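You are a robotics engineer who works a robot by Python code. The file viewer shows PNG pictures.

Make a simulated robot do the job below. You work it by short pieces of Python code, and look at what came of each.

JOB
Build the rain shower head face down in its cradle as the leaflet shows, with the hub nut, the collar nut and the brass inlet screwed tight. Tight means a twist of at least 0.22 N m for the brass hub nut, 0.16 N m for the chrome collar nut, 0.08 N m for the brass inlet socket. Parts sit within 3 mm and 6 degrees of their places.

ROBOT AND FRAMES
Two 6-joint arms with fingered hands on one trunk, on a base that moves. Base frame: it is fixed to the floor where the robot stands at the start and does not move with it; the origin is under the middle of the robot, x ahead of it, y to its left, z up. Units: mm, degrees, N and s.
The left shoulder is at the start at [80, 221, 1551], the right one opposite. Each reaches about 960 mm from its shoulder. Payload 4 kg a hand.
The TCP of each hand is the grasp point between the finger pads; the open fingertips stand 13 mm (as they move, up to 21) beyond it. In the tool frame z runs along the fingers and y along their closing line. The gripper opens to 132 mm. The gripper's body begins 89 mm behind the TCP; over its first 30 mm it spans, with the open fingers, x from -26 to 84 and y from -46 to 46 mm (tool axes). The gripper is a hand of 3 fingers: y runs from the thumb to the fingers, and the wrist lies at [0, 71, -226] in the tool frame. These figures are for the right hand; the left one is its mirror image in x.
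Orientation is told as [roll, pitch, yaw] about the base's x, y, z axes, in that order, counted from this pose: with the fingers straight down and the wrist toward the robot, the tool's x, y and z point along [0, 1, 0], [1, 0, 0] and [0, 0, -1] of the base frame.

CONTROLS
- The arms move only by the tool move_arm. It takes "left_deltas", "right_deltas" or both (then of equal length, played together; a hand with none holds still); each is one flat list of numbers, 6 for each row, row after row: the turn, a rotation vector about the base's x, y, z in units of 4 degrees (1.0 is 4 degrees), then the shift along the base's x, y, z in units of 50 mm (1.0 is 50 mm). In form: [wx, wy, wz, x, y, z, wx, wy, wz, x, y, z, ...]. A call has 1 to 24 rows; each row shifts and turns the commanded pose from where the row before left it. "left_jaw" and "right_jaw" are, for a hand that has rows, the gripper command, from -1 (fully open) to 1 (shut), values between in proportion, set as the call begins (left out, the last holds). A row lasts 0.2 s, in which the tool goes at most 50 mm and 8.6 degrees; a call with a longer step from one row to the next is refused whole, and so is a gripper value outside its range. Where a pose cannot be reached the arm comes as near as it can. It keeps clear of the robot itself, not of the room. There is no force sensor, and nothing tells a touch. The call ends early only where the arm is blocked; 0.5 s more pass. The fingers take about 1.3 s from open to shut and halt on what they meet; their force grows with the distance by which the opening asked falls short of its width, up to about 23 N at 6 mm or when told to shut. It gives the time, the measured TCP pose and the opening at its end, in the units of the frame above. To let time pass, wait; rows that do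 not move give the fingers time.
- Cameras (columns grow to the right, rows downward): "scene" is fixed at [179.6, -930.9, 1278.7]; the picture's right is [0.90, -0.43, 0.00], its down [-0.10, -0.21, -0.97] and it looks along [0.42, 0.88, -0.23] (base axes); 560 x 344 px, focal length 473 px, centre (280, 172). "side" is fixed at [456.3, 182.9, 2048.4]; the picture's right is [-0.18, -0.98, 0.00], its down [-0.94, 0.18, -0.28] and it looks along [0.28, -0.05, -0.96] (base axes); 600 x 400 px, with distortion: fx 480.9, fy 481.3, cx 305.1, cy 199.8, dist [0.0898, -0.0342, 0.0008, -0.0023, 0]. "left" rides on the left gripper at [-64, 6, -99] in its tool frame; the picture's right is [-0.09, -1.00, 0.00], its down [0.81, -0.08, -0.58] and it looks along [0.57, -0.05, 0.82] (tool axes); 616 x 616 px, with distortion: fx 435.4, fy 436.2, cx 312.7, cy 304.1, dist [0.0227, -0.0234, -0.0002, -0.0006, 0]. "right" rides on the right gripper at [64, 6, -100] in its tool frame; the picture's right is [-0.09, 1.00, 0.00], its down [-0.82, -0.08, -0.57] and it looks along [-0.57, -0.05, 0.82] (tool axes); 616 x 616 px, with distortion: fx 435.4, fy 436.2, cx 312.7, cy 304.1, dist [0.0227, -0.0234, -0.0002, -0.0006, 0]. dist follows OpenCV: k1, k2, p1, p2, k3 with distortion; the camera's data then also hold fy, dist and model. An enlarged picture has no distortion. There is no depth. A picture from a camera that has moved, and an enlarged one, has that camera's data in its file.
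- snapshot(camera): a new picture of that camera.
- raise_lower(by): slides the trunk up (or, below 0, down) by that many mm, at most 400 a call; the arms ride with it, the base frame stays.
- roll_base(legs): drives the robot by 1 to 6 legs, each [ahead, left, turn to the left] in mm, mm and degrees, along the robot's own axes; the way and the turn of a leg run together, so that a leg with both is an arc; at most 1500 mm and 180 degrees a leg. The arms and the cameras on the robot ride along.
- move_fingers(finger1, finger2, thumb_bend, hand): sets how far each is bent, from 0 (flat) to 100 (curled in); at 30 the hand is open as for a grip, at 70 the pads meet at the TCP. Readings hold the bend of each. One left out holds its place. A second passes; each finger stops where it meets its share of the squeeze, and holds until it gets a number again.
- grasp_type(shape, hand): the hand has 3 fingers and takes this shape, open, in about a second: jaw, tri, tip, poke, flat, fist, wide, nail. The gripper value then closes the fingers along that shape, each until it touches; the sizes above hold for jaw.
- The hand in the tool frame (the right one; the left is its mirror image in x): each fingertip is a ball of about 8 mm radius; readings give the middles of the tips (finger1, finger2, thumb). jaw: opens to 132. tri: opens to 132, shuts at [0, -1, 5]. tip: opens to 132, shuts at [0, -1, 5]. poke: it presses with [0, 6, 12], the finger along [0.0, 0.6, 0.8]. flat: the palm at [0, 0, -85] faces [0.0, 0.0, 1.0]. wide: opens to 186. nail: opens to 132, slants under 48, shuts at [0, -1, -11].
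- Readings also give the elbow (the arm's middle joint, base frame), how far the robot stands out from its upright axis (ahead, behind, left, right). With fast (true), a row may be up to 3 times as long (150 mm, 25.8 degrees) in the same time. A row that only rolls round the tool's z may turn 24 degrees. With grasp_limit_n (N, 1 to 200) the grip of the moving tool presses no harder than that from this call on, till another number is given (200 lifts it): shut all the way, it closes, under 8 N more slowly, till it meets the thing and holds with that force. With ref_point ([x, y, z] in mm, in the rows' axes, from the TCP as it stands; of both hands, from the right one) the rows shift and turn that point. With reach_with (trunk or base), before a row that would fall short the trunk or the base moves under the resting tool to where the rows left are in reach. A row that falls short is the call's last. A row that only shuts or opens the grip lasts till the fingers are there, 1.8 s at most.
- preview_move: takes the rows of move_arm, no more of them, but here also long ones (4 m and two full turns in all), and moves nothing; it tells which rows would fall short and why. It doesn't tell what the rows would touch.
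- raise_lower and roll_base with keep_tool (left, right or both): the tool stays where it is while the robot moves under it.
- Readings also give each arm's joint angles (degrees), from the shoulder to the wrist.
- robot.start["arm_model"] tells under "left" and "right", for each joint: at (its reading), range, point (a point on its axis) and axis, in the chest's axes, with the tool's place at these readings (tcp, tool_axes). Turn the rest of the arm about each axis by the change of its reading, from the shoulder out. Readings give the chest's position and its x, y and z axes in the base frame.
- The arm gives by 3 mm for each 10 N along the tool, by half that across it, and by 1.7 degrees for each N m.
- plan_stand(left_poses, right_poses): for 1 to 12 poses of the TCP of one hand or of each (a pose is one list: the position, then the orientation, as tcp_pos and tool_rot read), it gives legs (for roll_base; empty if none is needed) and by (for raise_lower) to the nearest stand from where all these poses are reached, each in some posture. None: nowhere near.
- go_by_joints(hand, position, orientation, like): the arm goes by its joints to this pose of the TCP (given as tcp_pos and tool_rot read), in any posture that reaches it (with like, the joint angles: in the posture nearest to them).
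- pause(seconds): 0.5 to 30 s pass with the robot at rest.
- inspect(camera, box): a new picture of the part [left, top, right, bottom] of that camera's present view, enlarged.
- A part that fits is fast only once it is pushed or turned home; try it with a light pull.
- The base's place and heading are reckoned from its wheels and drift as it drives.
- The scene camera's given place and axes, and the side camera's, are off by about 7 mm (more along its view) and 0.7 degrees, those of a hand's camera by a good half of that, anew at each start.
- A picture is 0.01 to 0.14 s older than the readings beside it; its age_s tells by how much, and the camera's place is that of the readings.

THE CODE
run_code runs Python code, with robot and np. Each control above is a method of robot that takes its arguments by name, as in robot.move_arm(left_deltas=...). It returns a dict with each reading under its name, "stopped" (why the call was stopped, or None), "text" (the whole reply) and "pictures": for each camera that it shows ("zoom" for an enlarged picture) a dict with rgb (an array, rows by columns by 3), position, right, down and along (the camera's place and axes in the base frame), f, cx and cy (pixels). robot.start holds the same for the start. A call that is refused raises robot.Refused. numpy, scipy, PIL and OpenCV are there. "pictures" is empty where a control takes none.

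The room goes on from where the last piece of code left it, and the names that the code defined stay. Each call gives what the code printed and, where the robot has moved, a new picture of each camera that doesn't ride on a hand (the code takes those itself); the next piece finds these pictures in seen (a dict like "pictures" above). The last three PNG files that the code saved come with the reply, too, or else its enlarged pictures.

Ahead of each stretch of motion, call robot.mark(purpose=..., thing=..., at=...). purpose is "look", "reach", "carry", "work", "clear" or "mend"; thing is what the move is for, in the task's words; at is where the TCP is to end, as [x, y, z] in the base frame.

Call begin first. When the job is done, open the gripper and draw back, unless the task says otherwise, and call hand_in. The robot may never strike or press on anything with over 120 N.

Request:
begin()

```text
The code runs in /workdir/runs/start0.
time: 0.0
left_tcp_pos: [283.3, 728.9, 1015.9]
left_tool_rot: [-0.2, 0.0, -0.1]
left_gripper_width: 131.8
left_shape: jaw
left_bend: [30.0, 30.0, 30.0]
left_fingertips: [[-11.3, 74.5, 4.4], [12.0, 74.1, 4.6], [0.1, -75.2, 3.6]]
left_joint angles: [61.9, 32.1, 0.0, 62.9, -37.5, -111.6, -70.8]
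left_elbow: [188.9, 424.7, 1253.7]
right_tcp_pos: [643.8, -223.9, 985.5]
right_tool_rot: [-0.2, 0.1, 0.0]
right_gripper_width: 132.0
right_shape: jaw
right_bend: [30.0, 30.0, 30.0]
right_fingertips: [[12.5, 74.2, 5.2], [-12.6, 73.2, 5.0], [-0.4, -75.5, 3.7]]
right_joint angles: [0.4, 49.1, 0.0, 26.7, -0.2, -115.7, -0.4]
right_elbow: [386.7, -222.7, 1334.2]
trunk travel left (down, up): [-803.0, 37.0]
robot x, y, heading: [2.4, -0.5, 0.0]
stands out: [769.0, 290.0, 780.0, 291.0]
chest position: [5.2, 1.9, 1550.1]
chest axes: [[1.0, 0.0, -0.0029], [0.0, 1.0, -0.0014], [0.0029, 0.0014, 1.0]]
at 0 s; pictures: scene, side
```

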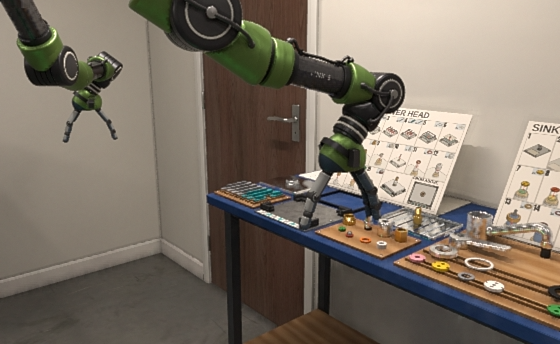

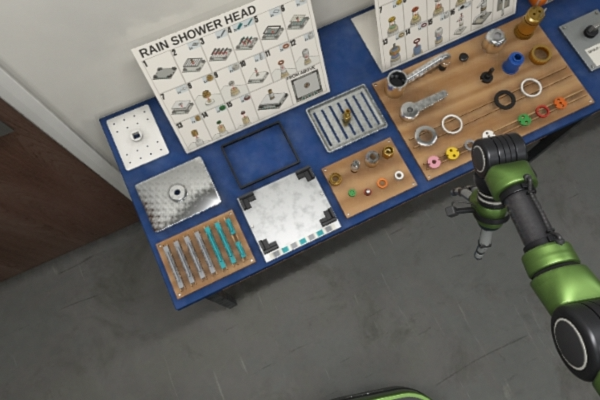

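```python
from PIL import Image
import json
print({k:v for k,v in robot.start.items() if k not in('pictures','text')})
def sv(p,name): Image.fromarray(p['rgb']).save(name)
r=robot.inspect(camera='side',box=[125,0,335,160]); p=r['pictures']['zoom']; sv(p,'a.png'); print(r['text'],p['rgb'].shape)
r=robot.inspect(camera='side',box=[95,95,285,305]); p=r['pictures']['zoom']; sv(p,'b.png')
r=robot.inspect(camera='side',box=[215,75,425,275]); p=r['pictures']['zoom']; sv(p,'c.png')
```

```text
{'stopped': None, 'time': 0.0, 'left_tcp_pos': [283.3, 728.9, 1015.9], 'left_tool_rot': [-0.2, 0.0, -0.1], 'left_gripper_width': 131.8, 'left_shape': 'jaw', 'left_bend': [30.0, 30.0, 30.0], 'left_fingertips': [[-11.3, 74.5, 4.4], [12.0, 74.1, 4.6], [0.1, -75.2, 3.6]], 'left_joint angles': [61.9, 32.1, 0.0, 62.9, -37.5, -111.6, -70.8], 'left_elbow': [188.9, 424.7, 1253.7], 'right_tcp_pos': [643.8, -223.9, 985.5], 'right_tool_rot': [-0.2, 0.1, 0.0], 'right_gripper_width': 132.0, 'right_shape': 'jaw', 'right_bend': [30.0, 30.0, 30.0], 'right_fingertips': [[12.5, 74.2, 5.2], [-12.6, 73.2, 5.0], [-0.4, -75.5, 3.7]], 'right_joint angles': [0.4, 49.1, 0.0, 26.7, -0.2, -115.7, -0.4], 'right_elbow': [386.7, -222.7, 1334.2], 'trunk travel left (down, up)': [-803.0, 37.0], 'robot x, y, heading': [2.4, -0.5, 0.0], 'stands out': [769.0, 290.0, 780.0, 291.0], 'chest position': [5.2, 1.9, 1550.1], 'chest axes': [[1.0, 0.0, -0.0029], [0.0, 1.0, -0.0014], [0.0029, 0.0014, 1.0]], 'arm_model': {'left': {'at': [61.88, 32.08, 0.0, 62.91, -37.45, -111.6, -70.84], 'range': [[-107.0, 107.0], [-66.0, 124.0], [0.0, 0.0], [2.0, 147.0], [-164.0, 164.0], [-115.0, 115.0], [-172.0, 172.0]], 'point': [[75.3, 218.6, 104.3], [75.6, 218.7, 0.7], [104.0, 271.5, -94.5], [185.4, 423.1, -296.3], [238.4, 522.2, -324.3], [347.6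, 726.6, -303.5], [302.8, 726.6, -357.3]], 'axis': [[-0.0029, -0.0014, 1.0], [0.882, -0.4713, 0.0019], [0.0, 0.0, 0.0], [0.882, -0.4713, 0.0019], [-0.4692, -0.8785, -0.0896], [0.7269, -0.3266, -0.6041], [0.639, -0.0007, 0.7692]], 'slides': [False, False, False, False, False, False, False], 'tcp': [278.0, 726.9, -529.4], 'tool_axes': [[-0.0008, 1.0, 0.0016], [1.0, 0.0008, 0.0049], [0.0049, 0.0016, -1.0]]}, 'right': {'at': [0.36, 49.14, 0.0, 26.69, -0.24, -115.74, -0.39], 'range': [[-107.0, 107.0], [-66.0, 124.0], [0.0, 0.0], [2.0, 147.0], [-164.0, 164.0], [-115.0, 115.0], [-172.0, 172.0]], 'point': [[75.3, -223.1, 103.7], [75.6, -222.9, 0.1], [160.9, -223.4, -73.3], [384.6, -224.6, -215.7], [481.6, -225.1, -279.0], [707.2, -226.4, -335.3], [662.5, -226.3, -389.1]], 'axis': [[0.0029, 0.0014, -1.0], [-0.0062, -1.0, -0.0014], [0.0, 0.0, 0.0], [-0.0062, -1.0, -0.0014], [0.9702, -0.0057, -0.2421], [-0.0052, -1.0, 0.0026], [-0.6394, 0.0013, -0.7688]], 'slides': [False, False, False, False, False, False, False], 'tcp': [637.5, -226.0, -561.2], 'tool_axes': [[0.0, 1.0, 0.0017], [1.0, 0.0, 0.0044], [0.0044, 0.0017, -1.0]]}}}
2.51 times; it has an f, cx and cy of its own (396, 600, 3)
at 0 s; pictures: a.png, b.png, c.png
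```

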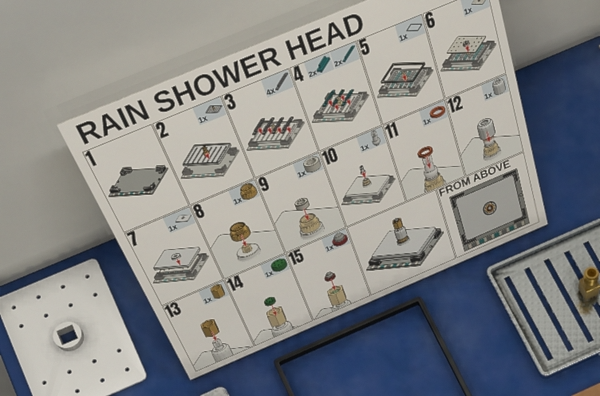

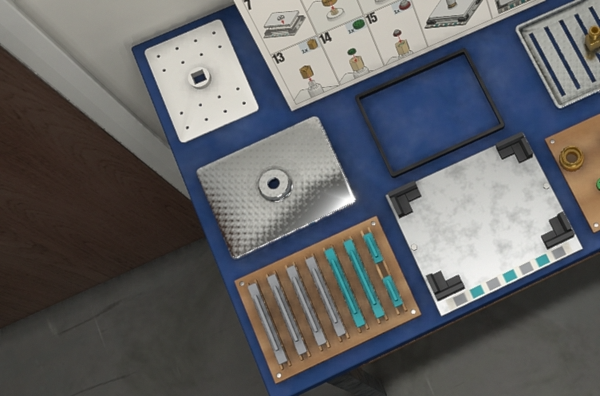

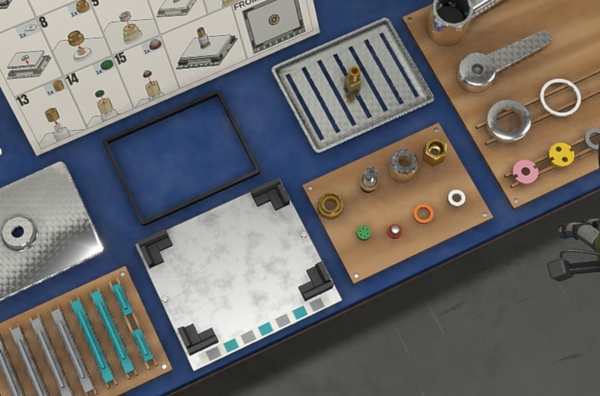

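```python
def zoom(cam,box,name=None):
    r=robot.inspect(camera=cam,box=list(box)); p=r['pictures']['zoom']
    if name: sv(p,name)
    return p
zoom('side',[135,30,235,96],'a.png');zoom('side',[220,0,320,66],'b.png');zoom('side',[150,85,250,151],'c.png')
```

```text
at 0 s; pictures: a.png, b.png, c.png
```

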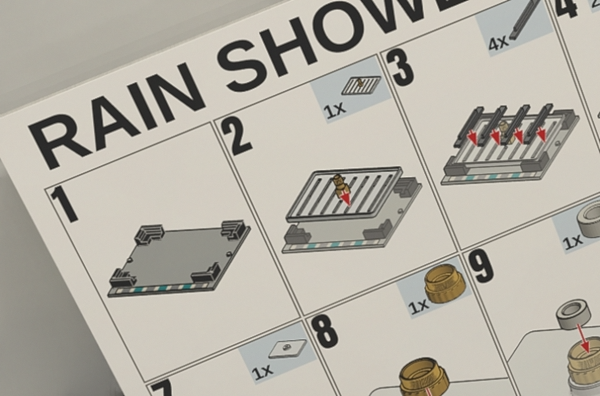

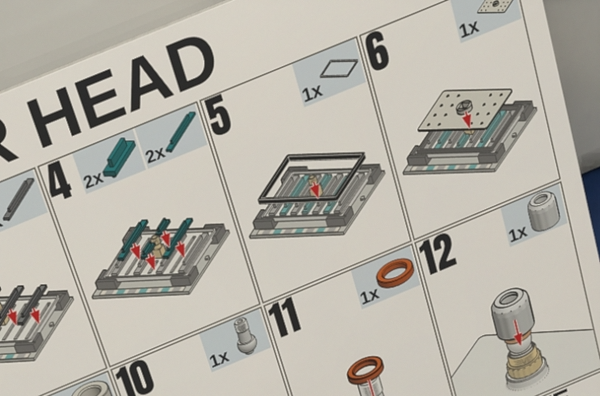

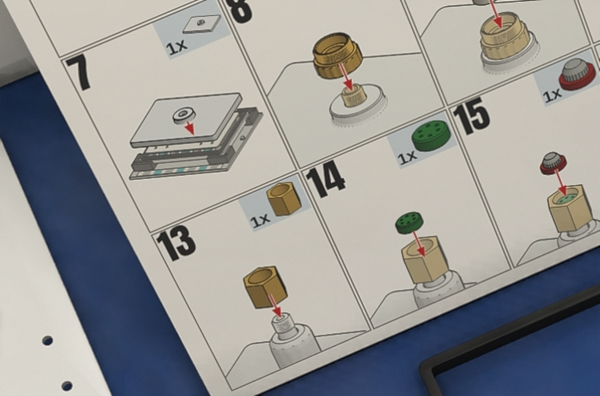

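```python
zoom('side',[230,50,330,116],'a.png');zoom('scene',[370,100,480,210],'b.png');zoom('scene',[205,160,425,270],'c.png')
```

```text
at 0 s; pictures: a.png, b.png, c.png
```

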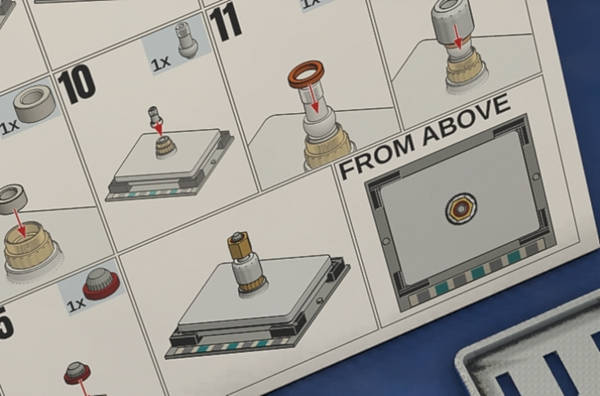

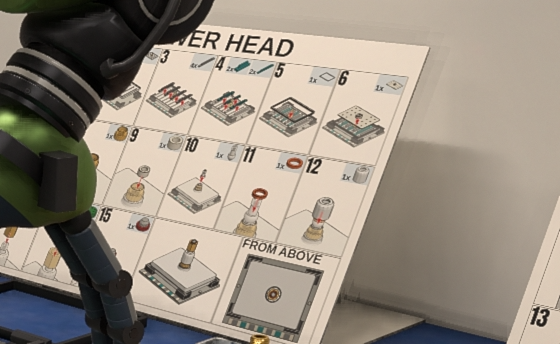

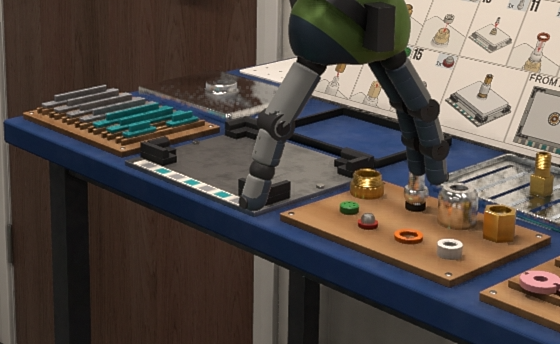

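```python
for k,p in robot.start['pictures'].items(): print(k,{a:b for a,b in p.items() if a!='rgb'})
pa=zoom('side',[320,140,420,215],'a.png');pb=zoom('side',[155,210,255,300],'b.png');pc=zoom('side',[298,80,398,160],'c.png')
print({a:b for a,b in pa.items() if a!='rgb'},pa['rgb'].shape)
```

```text
scene {'position': array([ 179.6, -930.9, 1278.7]), 'right': array([ 0.9041, -0.4274,  0.    ]), 'down': array([-0.0999, -0.2114, -0.9723]), 'along': array([ 0.4156,  0.879 , -0.2338]), 'f': 472.6, 'cx': 280.0, 'cy': 172.0, 'age_s': 0.095}
right {'position': array([ 649.5, -158.1, 1085.3]), 'right': array([ 9.958e-01, -9.160e-02, -5.000e-04]), 'down': array([-0.0745, -0.8137,  0.5766]), 'along': array([-0.0532, -0.5741, -0.8171]), 'f': 435.4, 'cx': 312.7, 'cy': 304.1, 'fy': 436.2, 'dist': array([ 0.0227, -0.0234, -0.0002, -0.0006,  0.    ]), 'model': 'radial', 'age_s': 0.027}
left {'position': array([ 289.6,  664.6, 1115.1]), 'right': array([-0.9956, -0.0934,  0.001 ]), 'down': array([-0.0759,  0.8153,  0.5741]), 'along': array([-0.0544,  0.5715, -0.8189]), 'f': 435.4, 'cx': 312.7, 'cy': 304.1, 'fy': 436.2, 'dist': array([ 0.0227, -0.0234, -0.0002, -0.0006,  0.    ]), 'model': 'radial', 'age_s': 0.04}
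side {'position': array([ 456.3,  182.9, 2048.4]), 'right': array([-0.1842, -0.9829,  0.    ]), 'down': array([-0.9434,  0.1768, -0.2805]), 'along': array([ 0.2757, -0.0517, -0.9599]), 'f': 480.9, 'cx': 305.1, 'cy': 199.8, 'fy': 481.3, 'dist': array([ 0.0898, -0.0342,  0.0008, -0.0023,  0.    ]), 'model': 'radial', 'age_s': 0.108}
{'position': array([ 456.3,  182.9, 2048.4]), 'right': array([-0.1842, -0.9829,  0.    ]), 'down': array([-0.9434,  0.1768, -0.2805]), 'along': array([ 0.2757, -0.0517, -0.9599]), 'f': 2541.5, 'cx': -42.0, 'cy': 315.4, 'age_s': 0.108} (396, 600, 3)
at 0 s; pictures: a.png, b.png, c.png
```

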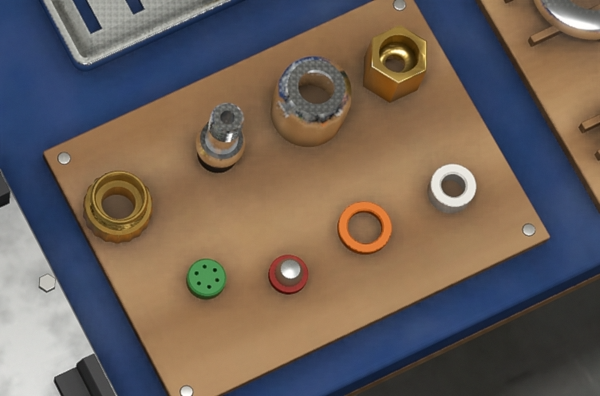

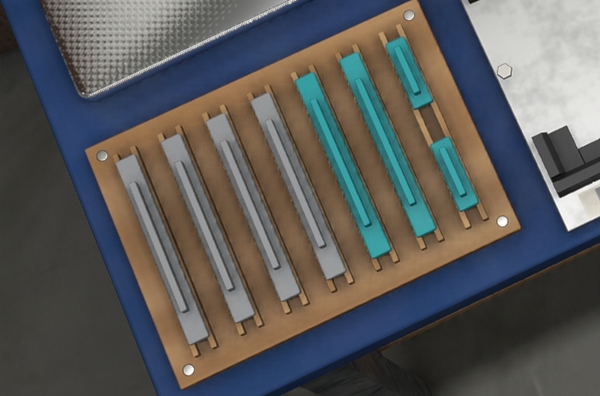

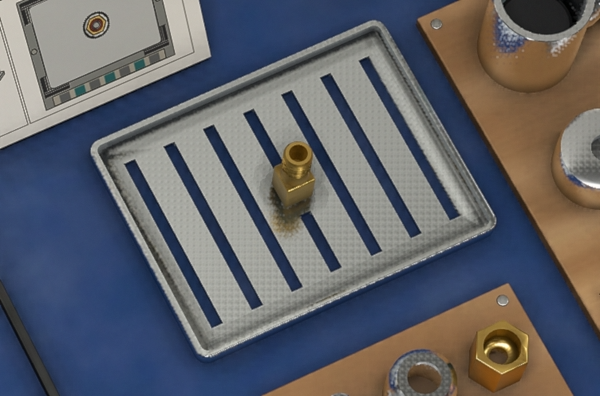

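```python
sa=zoom('scene',[315,205,408,262],'a.png');sb=zoom('scene',[210,168,303,225],'b.png');sc=zoom('scene',[375,190,468,247],'c.png')
```

```text
at 0 s; pictures: a.png, b.png, c.png
```

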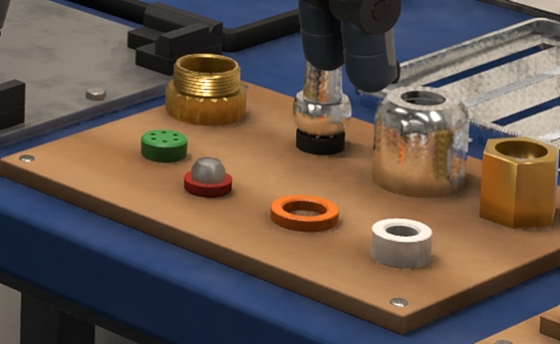

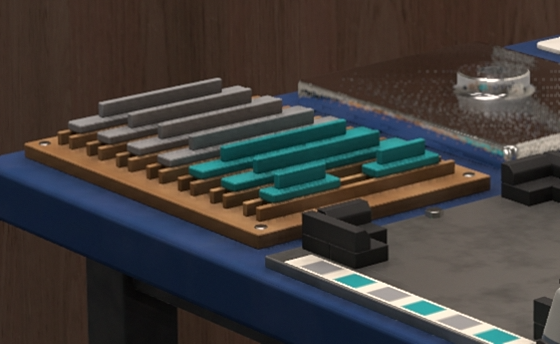

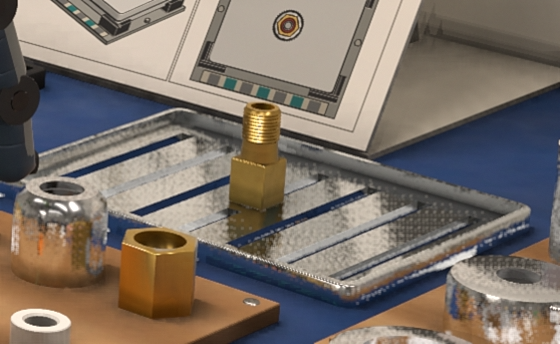

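```python
import cv2
from scipy.spatial.transform import Rotation as Rot
np.set_printoptions(precision=1,suppress=True,linewidth=160)
def KD(p):
    K=np.array([[p['f'],0,p['cx']],[0,p.get('fy',p['f']),p['cy']],[0,0,1.]]); D=np.array(p.get('dist',np.zeros(5)),float); return K,D
def camR(p):
    R=np.array([p['right'],p['down'],p['along']],float)
    u,s,vt=np.linalg.svd(R); return u@vt
def ray(p,uv):
    K,D=KD(p); n=cv2.undistortPoints(np.array([[uv]],float),K,D)[0,0]
    d=camR(p).T@np.array([n[0],n[1],1]); return np.array(p['position'],float),d/np.linalg.norm(d)
def onz(p,uv,z):
    o,d=ray(p,uv); return o+d*(z-o[2])/d[2]
def proj(p,X):
    K,D=KD(p); X=np.atleast_2d(np.array(X,float)); c=(X-p['position'])@camR(p).T
    return cv2.projectPoints(c,np.zeros(3),np.zeros(3),K,D)[0][:,0].squeeze()
def tri(*obs):
    A=np.zeros((3,3));b=np.zeros(3);rs=[ray(p,uv) for p,uv in obs]
    for o,d in rs:
        M=np.eye(3)-np.outer(d,d);A+=M;b+=M@o
    X=np.linalg.solve(A,b)
    return X,[round(float(np.linalg.norm(np.cross(X-o,d))),1) for o,d in rs]
for n,a,b in [('green',(206,276),(164,138)),('orange',(365,226),(305,208)),('white',(454,185),(402,229)),('inlet',(398,53),(520,149)),('collar',(317,88),(424,97)),('hub',(118,195),(207,63)),('screwFL',(186,391),(27,158)),('screwFR',(529,230),(399,302))]:
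    print(n,tri((pa,a),(sa,b)))
print(tri((pb,(189,370)),(sb,(44,144))),tri((pb,(502,221)),(sb,(260,227))),tri((pb,(408,15)),(sb,(469,175))))
print(tri((pc,(297,154)),(sc,(261,106))))
```

```text
green (array([790.2,  -1.5, 872.6]), [1.3, 1.3])
orange (array([801.8, -83.6, 869.6]), [1.2, 1.2])
white (array([ 812.5, -129.7,  875.9]), [1.2, 1.2])
inlet (array([ 879. , -114.6,  891.9]), [1.3, 1.3])
collar (array([866. , -70.2, 900.6]), [0.6, 0.6])
hub (array([833.8,  34. , 887.7]), [1.2, 1.2])
screwFL (array([737.5,  19. , 865.4]), [1.2, 1.2])
screwFR (array([ 786.5, -163.2,  864.7]), [1.2, 1.2])
(array([617.6, 458.9, 866.9]), [1.0, 1.0]) (array([667. , 278. , 866.4]), [1.2, 1.2]) (array([794.9, 312.6, 866.7]), [0.7, 0.7])
(array([1000.3,  -31.3,  904.7]), [0.6, 0.6])
at 0 s; pictures: none, as the robot has not moved
```

```python
from PIL import ImageDraw
def ortho(p,c,ang,z,W,H,s,name=None,grid=None):
    # picture right = -v (robot's right), up = +u
    a=np.radians(ang);u=np.array([np.cos(a),np.sin(a),0]);v=np.array([-np.sin(a),np.cos(a),0])
    w,h=int(W*s),int(H*s)
    jj,ii=np.meshgrid(np.arange(w),np.arange(h))
    X=np.array([c[0],c[1],z])+(-(jj-w/2)/s)[...,None]*v+(-(ii-h/2)/s)[...,None]*u
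    K,D=KD(p);cc=(X-p['position'])@camR(p).T
    x=cc[...,0]/cc[...,2];y=cc[...,1]/cc[...,2];r2=x*x+y*y
    f=1+D[0]*r2+D[1]*r2*r2+D[4]*r2**3
    xd=x*f+2*D[2]*x*y+D[3]*(r2+2*x*x);yd=y*f+D[2]*(r2+2*y*y)+2*D[3]*x*y
    mx=(K[0,0]*xd+K[0,2]).astype(np.float32);my=(K[1,1]*yd+K[1,2]).astype(np.float32)
    mx[cc[...,2]<=0]=-10
    im=cv2.remap(p['rgb'],mx,my,cv2.INTER_CUBIC)
    if grid:
        I=Image.fromarray(im);d=ImageDraw.Draw(I,'RGBA')
        for g in np.arange(-(W//2//grid)*grid,W/2,grid):
            d.line([(w/2-g*s,0),(w/2-g*s,h)],fill=(255,255,0,70));d.text((w/2-g*s+2,2),str(int(g)),fill=(255,255,0))
        for g in np.arange(-(H//2//grid)*grid,H/2,grid):
            d.line([(0,h/2-g*s),(w,h/2-g*s)],fill=(255,255,0,70));d.text((2,h/2-g*s+2),str(int(g)),fill=(255,255,0))
        im=np.array(I)
    if name: Image.fromarray(im).save(name)
    return im
pw=zoom('side',[90,70,430,310])
pcr=zoom('side',[232,160,347,268],'b.png')
im=ortho(pw,[775,168],15.2,865,900,640,1.3,'a.png',50)
scr=zoom('scene',[250,185,343,242],'c.png')
```

```text
at 0 s; pictures: b.png, a.png, c.png
```

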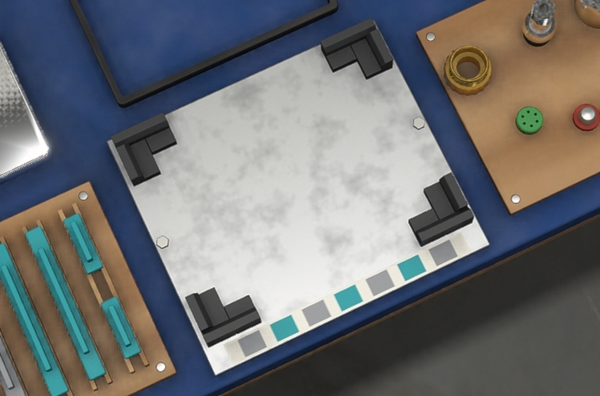

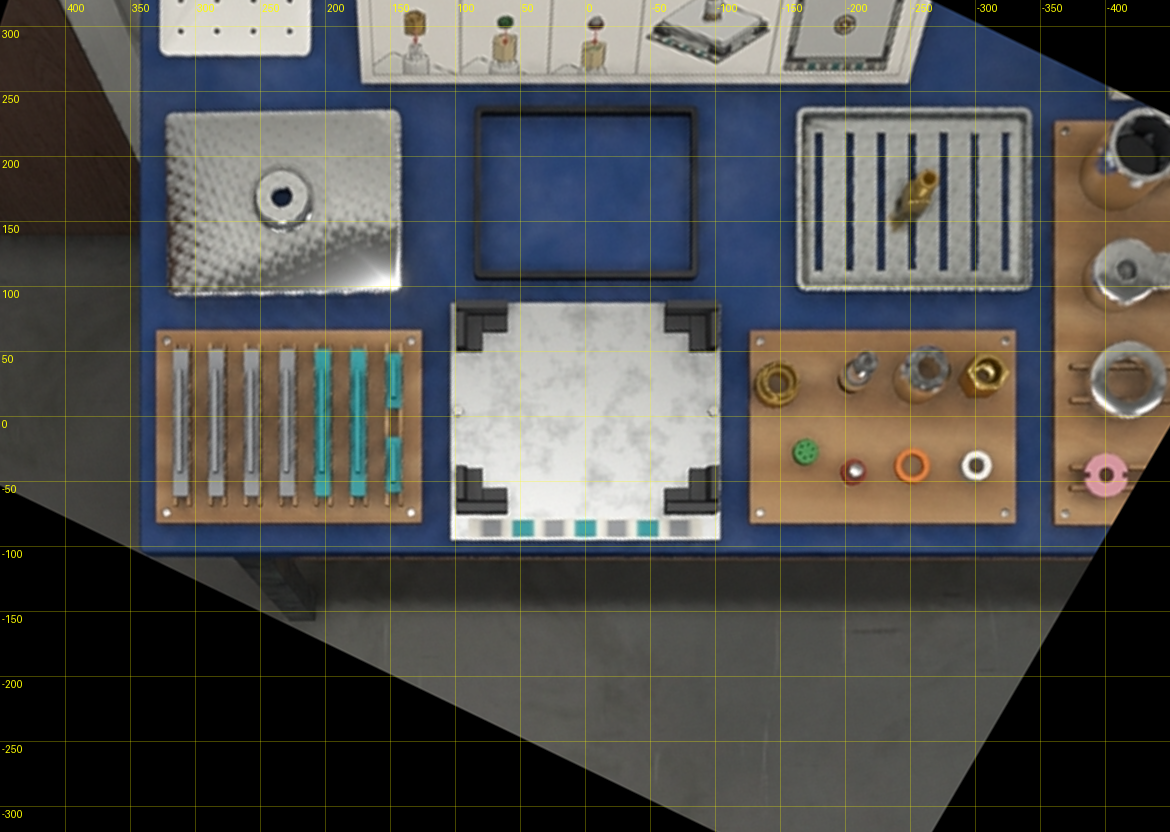

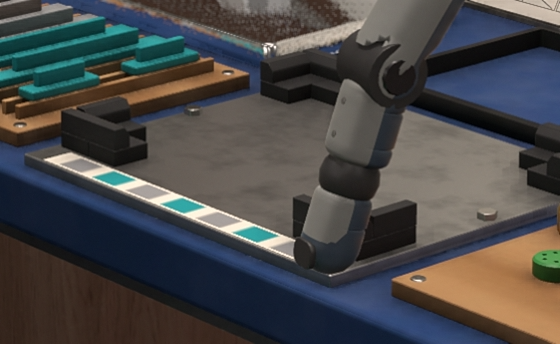

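```python
pwp=zoom('side',[90,100,190,175],'a.png');pcv=zoom('side',[128,150,228,236],'b.png');pg=zoom('side',[212,115,312,195],'c.png')
```

```text
at 0 s; pictures: a.png, b.png, c.png
```

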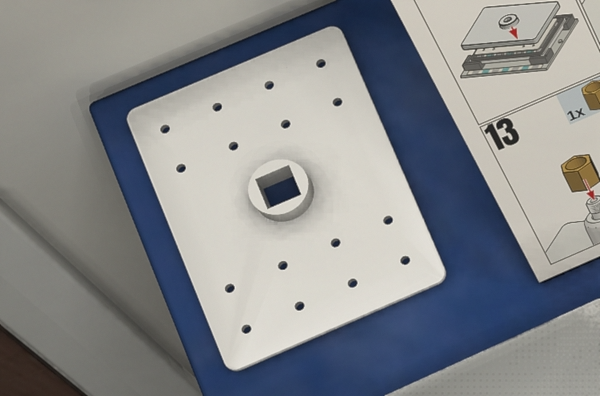

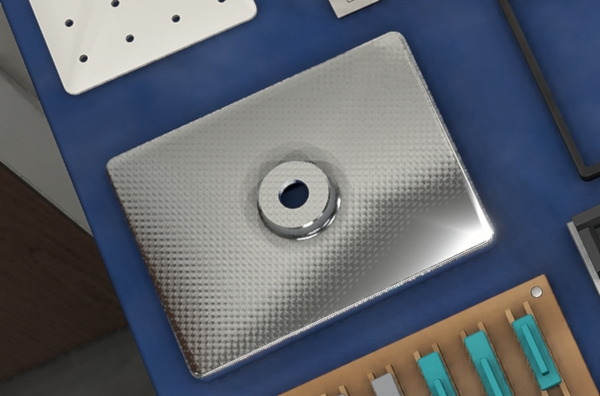

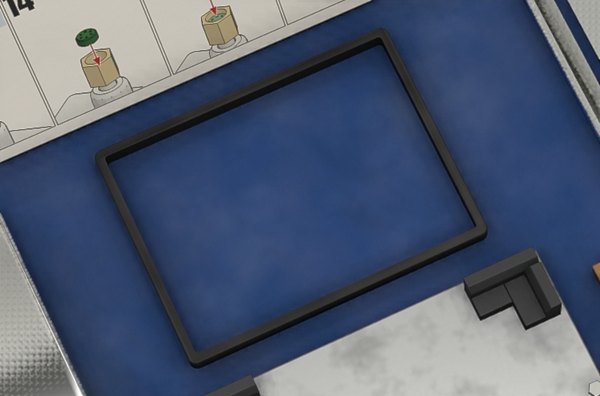

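```python
scv=zoom('scene',[252,160,345,217],'a.png')
def big(p,name,box,k=2):
    Image.fromarray(p['rgb']).crop(box).resize(((box[2]-box[0])*k,(box[3]-box[1])*k),Image.LANCZOS).save(name)
p=zoom('side',[180,15,280,81]); big(p,'b.png',(0,40,600,396),2)
p=zoom('side',[230,5,330,71]); big(p,'c.png',(0,0,600,300),2)
```

```text
at 0 s; pictures: a.png, b.png, c.png
```

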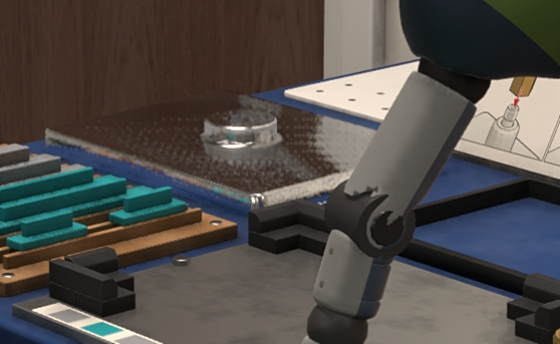

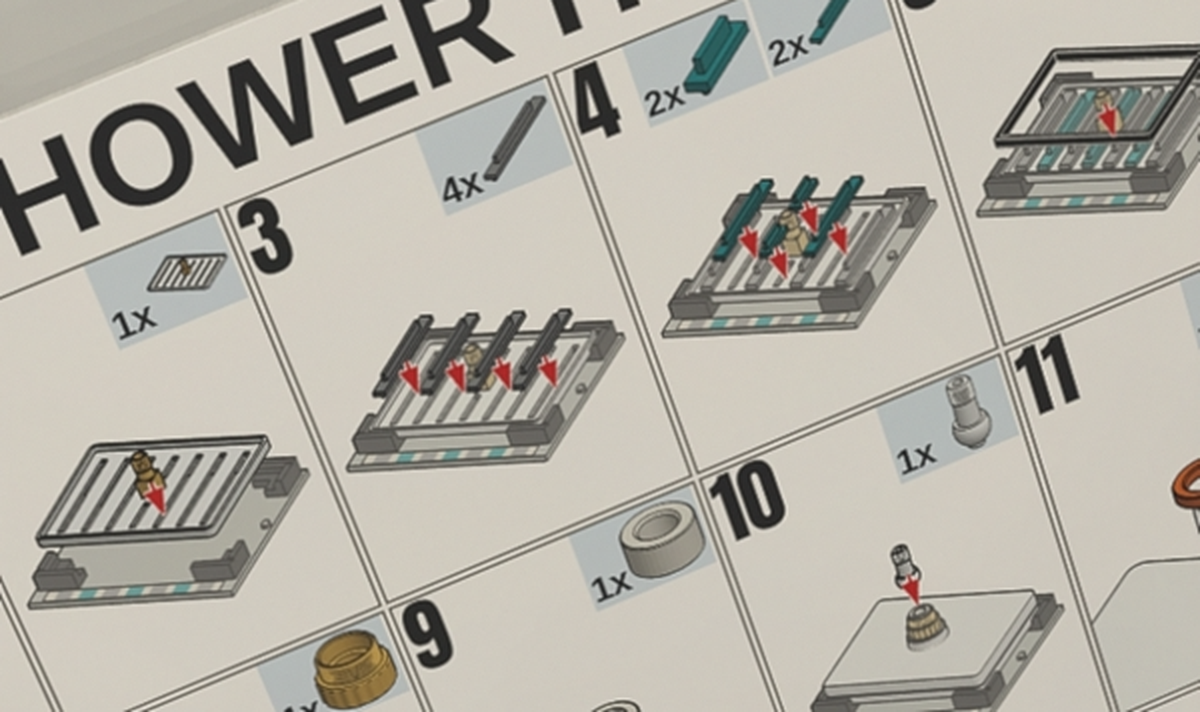

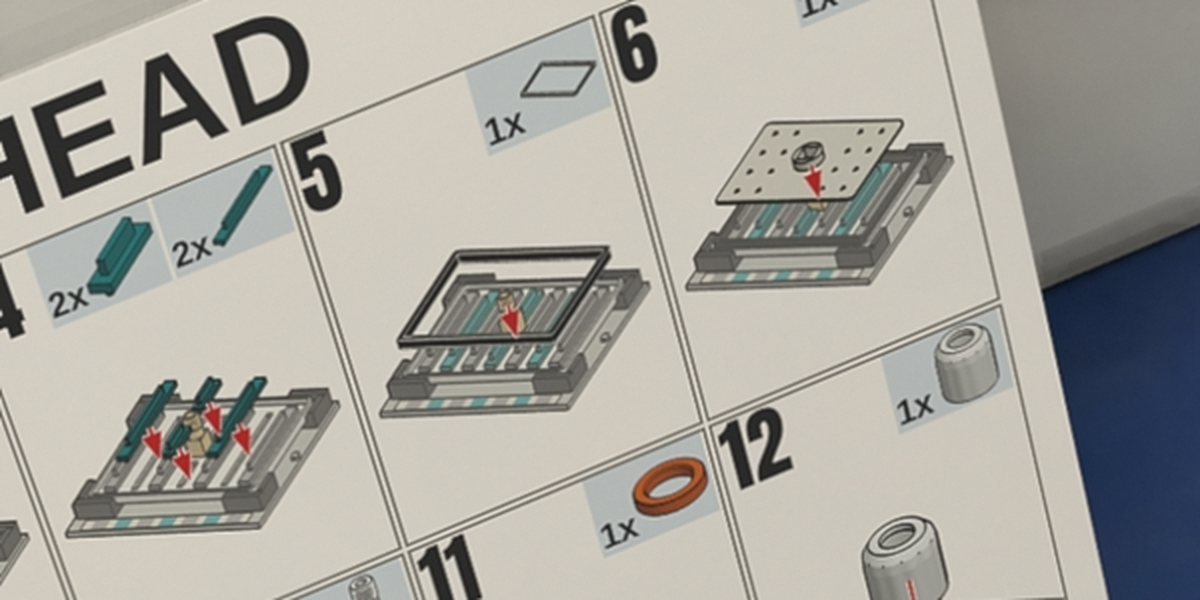

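```python
from scipy.optimize import least_squares
AM=robot.start['arm_model']
R0=np.array([[0,1,0],[1,0,0],[0,0,-1.]]).T
def rpy2R(rpy): return Rot.from_euler('xyz',rpy,degrees=True).as_matrix()@R0
def R2rpy(R): return Rot.from_matrix(R@R0.T).as_euler('xyz',degrees=True)
def rotm(ax,a):
    x,y,z=ax;c,s=np.cos(a),np.sin(a);C=1-c
    return np.array([[c+x*x*C,x*y*C-z*s,x*z*C+y*s],[y*x*C+z*s,c+y*y*C,y*z*C-x*s],[z*x*C-y*s,z*y*C+x*s,c+z*z*C]])
JI=[0,1,3,4,5,6]
def fk(h,q,full=False):
    m=AM[h];R=np.eye(3);t=np.zeros(3);P=[];A=[]
    for i in JI:
        ax=np.array(m['axis'][i]);ax=ax/np.linalg.norm(ax);pt=np.array(m['point'][i])
        P.append(R@pt+t);A.append(R@ax)
        Ri=rotm(ax,np.radians(q[i]-m['at'][i]));t=t+R@(pt-Ri@pt);R=R@Ri
    p=R@np.array(m['tcp'])+t;RR=R@np.array(m['tool_axes']).T
    return (p,RR,P,A) if full else (p,RR)
def ik(h,p,R,q0,lim=True,it=60):
    q=np.array(q0,float);rg=np.array(AM[h]['range'])
    for k in range(it):
        pp,RR,P,A=fk(h,q,True)
        e=np.r_[p-pp,200*Rot.from_matrix(R@RR.T).as_rotvec()]
        if np.linalg.norm(e)<0.05:break
        J=np.array([np.r_[np.cross(a,pp-pt),200*a] for a,pt in zip(A,P)]).T
        dq=np.linalg.solve(J.T@J+25*np.eye(6),J.T@e);dq=np.degrees(dq);dq*=min(1,20/np.abs(dq).max())
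        q[JI]+=dq
        if lim:q=np.clip(q,rg[:,0],rg[:,1])
    return q,np.linalg.norm(e)
# chest aligned with the bench; TCP at d ahead, s left, dz below chest
for dz in (-700,-620,-540,-460):
  for d in (400,480,560,640,720):
    out=[]
    for sgn in (1,-1):
        ok=[];q=np.array([0,40,0,50,sgn*40,-90,sgn*90.])
        for yw in [sgn*y for y in range(0,200,10)]:
            best=None
            for q0 in (q,[0,40,0,50,40,-90,90.],[0,40,0,50,-40,-90,-90.],[0,40,0,50,40,-90,-90.],[0,40,0,50,-40,-90,90.]):
                qq,e=ik('right',np.array([d,0,dz]),rpy2R([0,0,yw]),q0,it=30)
                if e<1: best=qq;break
            if best is not None: ok.append(yw);q=best
        out.append((ok[0],ok[-1],len(ok)) if ok else None)
    print(dz,d,out)
```

```text
-700 400 [(0, 190, 20), (0, -190, 20)]
-700 480 [(0, 190, 20), (0, -190, 19)]
-700 560 [(110, 190, 9), (-60, -190, 14)]
-700 640 [(180, 190, 2), (-140, -180, 4)]
-700 720 [None, None]
-620 400 [(100, 190, 10), (-30, -190, 16)]
-620 480 [(80, 190, 12), (-20, -190, 17)]
-620 560 [(0, 190, 20), (0, -190, 19)]
-620 640 [(120, 190, 8), (-80, -190, 11)]
-620 720 [None, None]
-540 400 [(120, 190, 8), (-50, -190, 13)]
-540 480 [(110, 190, 9), (-50, -190, 14)]
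-540 560 [(90, 190, 11), (-40, -190, 14)]
-540 640 [(80, 190, 12), (-40, -190, 15)]
-540 720 [(140, 190, 6), (-110, -190, 8)]
-460 400 [(130, 190, 7), (-70, -190, 11)]
-460 480 [(120, 190, 8), (-70, -190, 12)]
-460 560 [(110, 190, 9), (-60, -190, 12)]
-460 640 [(90, 190, 11), (-50, -190, 14)]
-460 720 [(120, 190, 8), (-80, -190, 11)]
at 0 s; pictures: none, as the robot has not moved
```

```python
r=robot.snapshot(camera='right');pr0=r['pictures']['right'];sv(pr0,'a.png');print(r.keys(),r['text'])
zoom('scene',[285,130,415,235],'b.png')
zoom('scene',[45,70,145,150],'c.png')
```

```text
dict_keys(['stopped', 'text', 'taken', 'pictures']) taken
at 0 s; pictures: a.png, b.png, c.png
```

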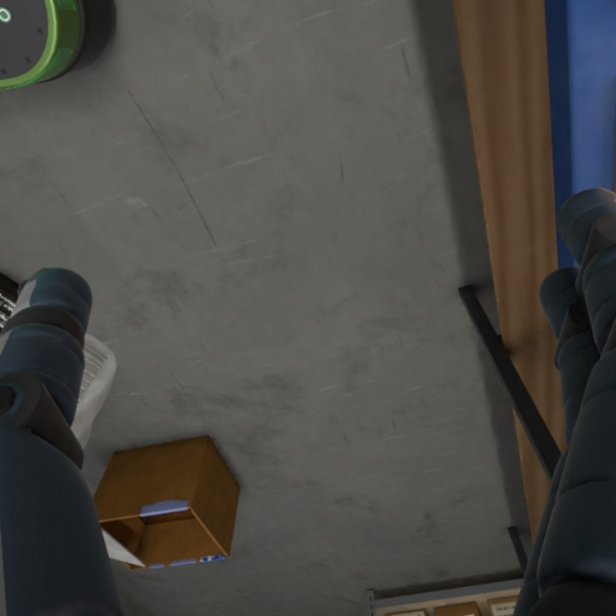

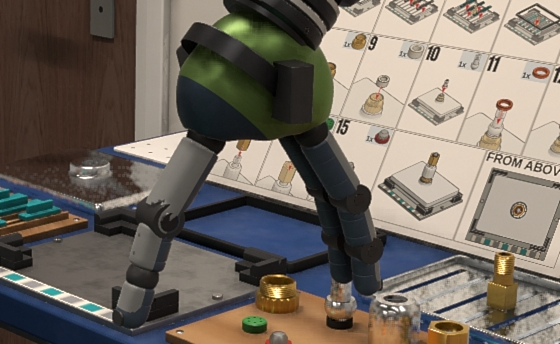

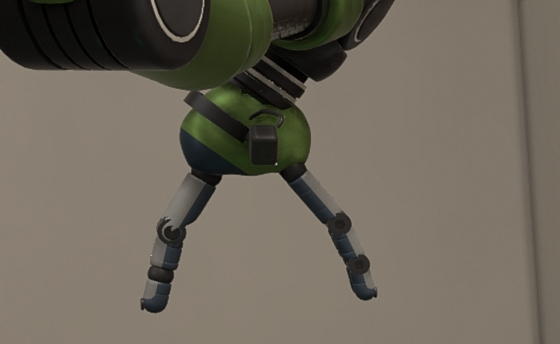

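```python
A0=15.2;O0=np.array([775,168,0.])
def Rz(d): return rotm([0,0,1],np.radians(d))
def b2w(u,v,z): return O0+Rz(A0)@np.array([u,v,z])
def w2b(X): return (np.array(X)-O0)@Rz(A0)
S0=robot.start['pictures']
o,d=ray(S0['scene'],(472,115));ob=w2b(o);db=d@Rz(A0);print('leaflet top',ob+db*(-250-ob[1])/db[1])
def yawrange(h,tgt,cu,cv,cz):
    p=np.array([tgt[0]-cu,tgt[1]-cv,tgt[2]-cz]);res=[]
    for sgn in (1,-1):
        q,e=None,9
        for q0 in ([0,40,0,50,40,-90,90.],[0,40,0,50,-40,-90,-90.],[0,40,0,50,40,-90,-90.],[0,40,0,50,-40,-90,90.]):
            q,e=ik(h,p,rpy2R([0,0,sgn*110]),q0,it=40)
            if e<1 and q[5]<0:break
        if e>1: res.append(None);continue
        lo=hi=sgn*110;qq=q
        while hi<400:
            q2,e=ik(h,p,rpy2R([0,0,hi+5]),qq,it=25)
            if e>1:break
            hi+=5;qq=q2
        qq=q
        while lo>-400:
            q2,e=ik(h,p,rpy2R([0,0,lo-5]),qq,it=25)
            if e>1:break
            lo-=5;qq=q2
        res.append((lo,hi))
    return res
for cu,cz in ((-455,1550),(-455,1585),(-490,1550),(-490,1585)):
    print(cu,cz)
    for h,n,t in [('right','plate',(166,-252,880)),('right','centre',(5,0,890)),('right','centre hi',(5,0,930)),('right','centre hi2',(5,0,970)),('right','small',(-35,-250,872)),('left','strip',(-5,311,885)),('left','strip',(-5,148,885)),('left','slot',(5,-72,885)),('left','slot',(5,72,885)),('left','cover',(163,231,880)),('left','gasket',(172,0,870)),('left','white',(355,268,875))]:
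        print('  ',h,n,yawrange(h,t,cu,0,cz))
```

```text
leaflet top [ 399.9 -250.  1125.2]
-455 1550
   right plate [(75, 170), (-175, -80)]
   right centre [(60, 205), (-145, 0)]
   right centre hi [(85, 200), (-140, -25)]
   right centre hi2 [(100, 200), (-140, -35)]
   right small [(40, 170), (-180, -50)]
   left strip [(60, 185), (-160, -30)]
   left strip [(35, 160), (-185, -55)]
   left slot [(-210, 135), (-210, 135)]
   left slot [(20, 150), (-195, -60)]
   left cover [(75, 175), (-170, -75)]
   left gasket [(100, 150), None]
   left white [None, None]
-455 1585
   right plate [(100, 170), (-175, -105)]
   right centre [(-145, 205), (-145, 205)]
   right centre hi [(65, 205), (-145, -5)]
   right centre hi2 [(85, 200), (-140, -25)]
   right small [(5, 170), (-180, -15)]
   left strip [(25, 185), (-160, 5)]
   left strip [(5, 165), (-185, -25)]
   left slot [(-5, 135), (-210, -70)]
   left slot [(-195, 150), (-195, 150)]
   left cover [(100, 175), (-170, -95)]
   left gasket [None, None]
   left white [None, None]
-490 1550
   right plate [(105, 170), (-175, -110)]
   right centre [(-145, 200), (-145, 200)]
   right centre hi [(75, 200), (-145, -20)]
   right centre hi2 [(90, 200), (-145, -35)]
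   right small [(35, 170), (-175, -45)]
   left strip [(50, 185), (-160, -25)]
   left strip [(30, 165), (-185, -50)]
   left slot [(0, 140), (-210, -65)]
   left slot [(5, 155), (-190, -45)]
   left cover [(105, 175), (-170, -100)]
   left gasket [None, None]
   left white [None, None]
-490 1585
   right plate [None, None]
   right centre [(-145, 200), (-145, 200)]
   right centre hi [(-145, 200), (-145, 200)]
   right centre hi2 [(80, 200), (-145, -20)]
   right small [(-180, 170), (-180, 170)]
   left strip [(-160, 185), (-160, 185)]
   left strip [(-185, 165), (-185, 165)]
   left slot [(35, 140), (-210, -100)]
   left slot [(-195, 155), (-195, 155)]
   left cover [None, None]
   left gasket [None, None]
   left white [None, None]
at 0 s; pictures: none, as the robot has not moved
```

```python
for cu,cv,cz in ((-440,80,1550),(-440,80,1585),(-440,130,1585)):
    print(cu,cv,cz)
    for h,n,t in [('right','plate',(166,-252,880)),('right','centre',(5,0,890)),('right','centre hi',(5,0,920)),('right','centre hi2',(5,0,950)),('right','small',(-35,-300,872)),('left','strip',(-5,311,885)),('left','strip',(-5,148,885)),('left','slot',(5,-72,885)),('left','slot',(5,72,885)),('left','cover',(163,231,880)),('left','gasket',(172,0,870)),('right','gasket',(172,0,870))]:
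        print('  ',h,n,yawrange(h,t,cu,cv,cz))
for cz in (1450,1400,1350,1300):
  for tilt in (0,15,25):
    o=[]
    for yw in (90,120,150,-90,-120,-150):
        R=rotm([0,1,0],np.radians(-tilt))@rpy2R([0,0,yw])
        e=min(ik('left',np.array([355+440,268-80,875-cz]),R,q0,it=40)[1] for q0 in ([0,40,0,50,40,-90,90.],[0,40,0,50,-40,-90,-90.]))
        o.append(round(e))
    print(cz,tilt,o)
```

```text
-440 80 1550
   right plate [(60, 160), (-185, -85)]
   right centre [(65, 195), (-150, -25)]
   right centre hi [(80, 195), (-150, -35)]
   right centre hi2 [(90, 195), (-150, -45)]
   right small [(15, 150), (-200, -65)]
   left strip [(50, 175), (-170, -45)]
   left strip [(20, 150), (-195, -65)]
   left slot [(5, 130), (-220, -95)]
   left slot [(0, 140), (-205, -65)]
   left cover [(55, 165), (-180, -70)]
   left gasket [None, None]
   right gasket [(105, 190), (-160, -75)]
-440 80 1585
   right plate [(85, 160), (-185, -110)]
   right centre [(35, 195), (-150, 5)]
   right centre hi [(65, 195), (-150, -20)]
   right centre hi2 [(75, 195), (-150, -35)]
   right small [(-200, 150), (-200, 150)]
   left strip [(25, 175), (-170, -25)]
   left strip [(-195, 150), (-195, 150)]
   left slot [(35, 130), None]
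   left slot [(-205, 140), (-205, 140)]
   left cover [(85, 165), (-180, -95)]
   left gasket [None, None]
   right gasket [None, (-160, -100)]
-440 130 1585
   right plate [(90, 155), None]
   right centre [(40, 185), (-160, -10)]
   right centre hi [(60, 185), (-160, -30)]
   right centre hi2 [(70, 185), (-160, -45)]
   right small [(-205, 140), (-205, 140)]
   left strip [(20, 165), (-180, -30)]
   left strip [(-205, 145), (-205, 145)]
   left slot [(60, 125), None]
   left slot [(-210, 135), (-210, 135)]
   left cover [(85, 160), (-185, -110)]
   left gasket [None, None]
   right gasket [None, (-165, -95)]
1450 0 [81, 54, 28, 86, 58, 33]
1450 15 [38, 6, 0, 40, 15, 0]
1450 25 [7, 0, 0, 13, 0, 0]
1400 0 [62, 33, 3, 67, 37, 7]
1400 15 [12, 0, 0, 17, 0, 0]
1400 25 [0, 0, 0, 0, 0, 0]
1350 0 [44, 21, 0, 51, 20, 0]
1350 15 [0, 0, 0, 0, 0, 0]
1350 25 [0, 0, 0, 0, 0, 0]
1300 0 [29, 0, 0, 37, 0, 0]
1300 15 [0, 0, 0, 0, 0, 0]
1300 25 [0, 0, 0, 0, 0, 0]
at 0 s; pictures: none, as the robot has not moved
```

```python
from scipy.spatial.transform import Slerp
last=dict(robot.start)
cmd={h:[np.array(last[h+'_tcp_pos'],float),rpy2R(last[h+'_tool_rot'])] for h in('left','right')}
def meas(h,r=None):
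    r=r or last; return np.array(r[h+'_tcp_pos'],float),rpy2R(r[h+'_tool_rot'])
def show(h,r=None):
    r=r or last
    print(f"t={r['time']} {h} pos",np.array(r[h+'_tcp_pos']),'rot',r[h+'_tool_rot'],'w',r[h+'_gripper_width'],'cmd-meas',cmd[h][0]-np.array(r[h+'_tcp_pos']),'stop',r.get('stopped'));print('   tips',r[h+'_fingertips'],'q',r[h+'_joint angles'],'chest',r['chest position'])
def seg(a,b,n=None,v=45,w=8.2,ease=True):
    # poses from a (excluded) to b
    d=np.linalg.norm(b[0]-a[0]);rv=Rot.from_matrix(b[1]@a[1].T).as_rotvec();ang=np.degrees(np.linalg.norm(rv))
    m=max(d/v,ang/w,1e-6)
    if n is None:n=int(np.ceil(m+(1 if ease and m>2 else 0)))
    wt=np.ones(n)
    if ease and n>=3 and n-1>=m: wt[0]=wt[-1]=.5
    s=np.cumsum(wt)/wt.sum()
    return [[a[0]+(b[0]-a[0])*k,Rot.from_rotvec(rv*k).as_matrix()@a[1]] for k in s]
def rows(start,poses):
    out=[];p,R=start
    for p2,R2 in poses:
        out+=list(np.degrees(Rot.from_matrix(R2@R.T).as_rotvec())/4)+list((p2-p)/50);p,R=p2,R2
    return [round(float(x),5) for x in out]
def prev(**kw):
    r=robot.preview_move(**{h+'_deltas':rows(cmd[h],ps) for h,ps in kw.items()});print(r['text']);return r
def chk(h,poses,q=None):
    q=np.array(last[h+'_joint angles'] if q is None else q,float);C=np.array(last['chest axes']).T;c=np.array(last['chest position']);es=[]
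    for p,R in poses:
        q,e=ik(h,C.T@(p-c),C.T@R,q);es.append(round(float(e),1))
    return es,q
pR=[np.array([565,-300,975.]),rpy2R([0,0,90])];pL=[np.array([505,210,985.]),rpy2R([0,0,90])]
PR=seg(cmd['right'],pR,n=14);PL=seg(cmd['left'],pL,n=14)
print(chk('right',PR),chk('left',PL))
r=prev(left=PL,right=PR);print({k:v for k,v in r.items() if k!='text'})
```

```text
([0.0, 12.6, 20.2, 22.6, 20.5, 14.6, 5.4, 0.0, 0.0, 0.0, 0.0, 0.0, 0.0, 0.0], array([  1. ,  16.1,   0. ,  80.3, -40.1, -94.2, -94.8])) ([0.0, 38.1, 76.3, 113.3, 146.6, 169.7, 173.4, 155.6, 123.8, 85.5, 44.7, 3.6, 0.0, 0.0], array([   8. ,    7.3,    0. ,   93.6,   40.9, -103.5,   91. ]))
left hand would fall short: row 2, 3, 4, 5, 6, 7, 8, 9, 10, 11, 12, 13, 14 (row 2: joint 5 at its end (1 is at the shoulder); short by 44.0 mm and 7.0 degrees; another posture of the arm reaches the last pose; with reach_with the robot looks for a place from which the rows are in reach)
right hand would fall short: row 2, 3, 4, 5, 6, 7, 8 (row 2: joint 5 at its end (1 is at the shoulder); short by 10.0 mm and 7.0 degrees; another posture of the arm reaches the last pose; with reach_with the robot looks for a place from which the rows are in reach)
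left fingertips at the last pose, as now bent (base frame): [[517.0, 284.0, 982.0], [493.0, 284.0, 982.0], [505.0, 135.0, 983.0]]
right fingertips at the last pose, as now bent (base frame): [[550.0, -227.0, 972.0], [574.0, -227.0, 972.0], [562.0, -376.0, 973.0]]
{'stopped': None, 'left hand would fall short': 'row 2, 3, 4, 5, 6, 7, 8, 9, 10, 11, 12, 13, 14 (row 2: joint 5 at its end (1 is at the shoulder); short by 44.0 mm and 7.0 degrees; another posture of the arm reaches the last pose; with reach_with the robot looks for a place from which the rows are in reach)', 'right hand would fall short': 'row 2, 3, 4, 5, 6, 7, 8 (row 2: joint 5 at its end (1 is at the shoulder); short by 10.0 mm and 7.0 degrees; another posture of the arm reaches the last pose; with reach_with the robot looks for a place from which the rows are in reach)', 'left fingertips at the last pose, as now bent (base frame)': [[517.0, 284.0, 982.0], [493.0, 284.0, 982.0], [505.0, 135.0, 983.0]], 'right fingertips at the last pose, as now bent (base frame)': [[550.0, -227.0, 972.0], [574.0, -227.0, 972.0], [562.0, -376.0, 973.0]], 'pictures': {}}
at 0 s; pictures: scene, side
```

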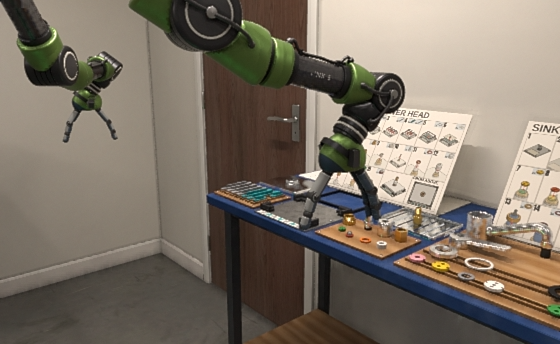

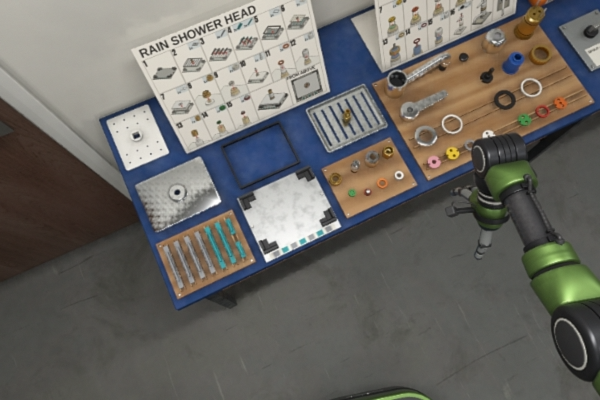

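```python
def chest(): 
    C=np.array(last['chest axes']).T;u,s,vt=np.linalg.svd(C);return np.array(last['chest position']),u@vt
def jseg(h,a,b,n,q0=None,seed=None):
    c,C=chest();q0=np.array(last[h+'_joint angles'] if q0 is None else q0,float)
    qa,ea=ik(h,C.T@(a[0]-c),C.T@a[1],q0,lim=False)
    qb,eb=ik(h,C.T@(b[0]-c),C.T@b[1],qa if seed is None else seed)
    assert eb<1,(eb,qb)
    wt=np.ones(n);wt[0]=wt[-1]=.5;s=np.cumsum(wt)/wt.sum();out=[]
    for k in s[:-1]:
        p,R=fk(h,qa+(qb-qa)*k);u,_,vt=np.linalg.svd(C@R);out.append([C@p+c,u@vt])
    return out+[[b[0].copy(),b[1].copy()]]
def steps(a,ps):
    r=np.array(rows(a,ps)).reshape(-1,6);return np.linalg.norm(r[:,:3],axis=1).max()*4,np.linalg.norm(r[:,3:],axis=1).max()*50
PR=jseg('right',cmd['right'],pR,20,seed=[1,16,0,80,-40,-94,-95]);PL=jseg('left',cmd['left'],pL,20,seed=[8,7,0,93,41,-103,91])
print(steps(cmd['right'],PR),steps(cmd['left'],PL))
print(np.array([np.r_[p,R2rpy(R)] for p,R in PL[::2]]));print(np.array([np.r_[p,R2rpy(R)] for p,R in PR[::2]]))
r=prev(left=PL,right=PR)
```

```text
(np.float64(5.0625177086505095), np.float64(14.452222899955563)) (np.float64(6.433385823343724), np.float64(41.303896505051426))
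[[ 301.8  725.  1012.1    1.8   -2.     1.5]
 [ 371.6  702.6 1001.     7.4  -10.4    8.2]
 [ 432.5  669.7  995.     9.5  -18.7   16.2]
 [ 482.3  627.3  991.5    7.8  -25.6   26.2]
 [ 519.9  576.2  988.8    3.   -29.5   38.3]
 [ 544.6  517.4  985.5   -3.1  -29.6   51.3]
 [ 556.5  451.9  981.8   -7.9  -25.8   63.5]
 [ 555.4  380.7  978.7   -9.7  -19.    73.6]
 [ 541.1  305.5  978.1   -7.8  -10.6   81.6]
 [ 513.8  229.   982.7   -2.    -2.    88.4]]
[[ 646.2 -224.5  982.4    0.4   -1.     2.2]
 [ 653.4 -227.   971.8    1.8   -5.1   11.3]
 [ 656.4 -229.9  964.     2.2   -8.5   20.7]
 [ 655.  -233.8  958.6    1.7  -10.9   30.5]
 [ 649.4 -239.   955.3    0.5  -12.2   40.5]
 [ 640.  -245.9  954.1   -0.8  -12.2   50.6]
 [ 626.9 -254.9  954.9   -2.   -10.9   60.6]
 [ 610.8 -266.1  958.    -2.5   -8.5   70.2]
 [ 591.9 -279.8  963.6   -2.1   -5.1   79.3]
 [ 570.6 -295.7  972.3   -0.6   -1.1   87.9]]
every row is in reach
left fingertips at the last pose, as now bent (base frame): [[516.0, 284.0, 983.0], [492.0, 284.0, 983.0], [505.0, 135.0, 984.0]]
right fingertips at the last pose, as now bent (base frame): [[550.0, -226.0, 972.0], [574.0, -226.0, 972.0], [562.0, -375.0, 972.0]]
at 0 s; pictures: scene, side
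```

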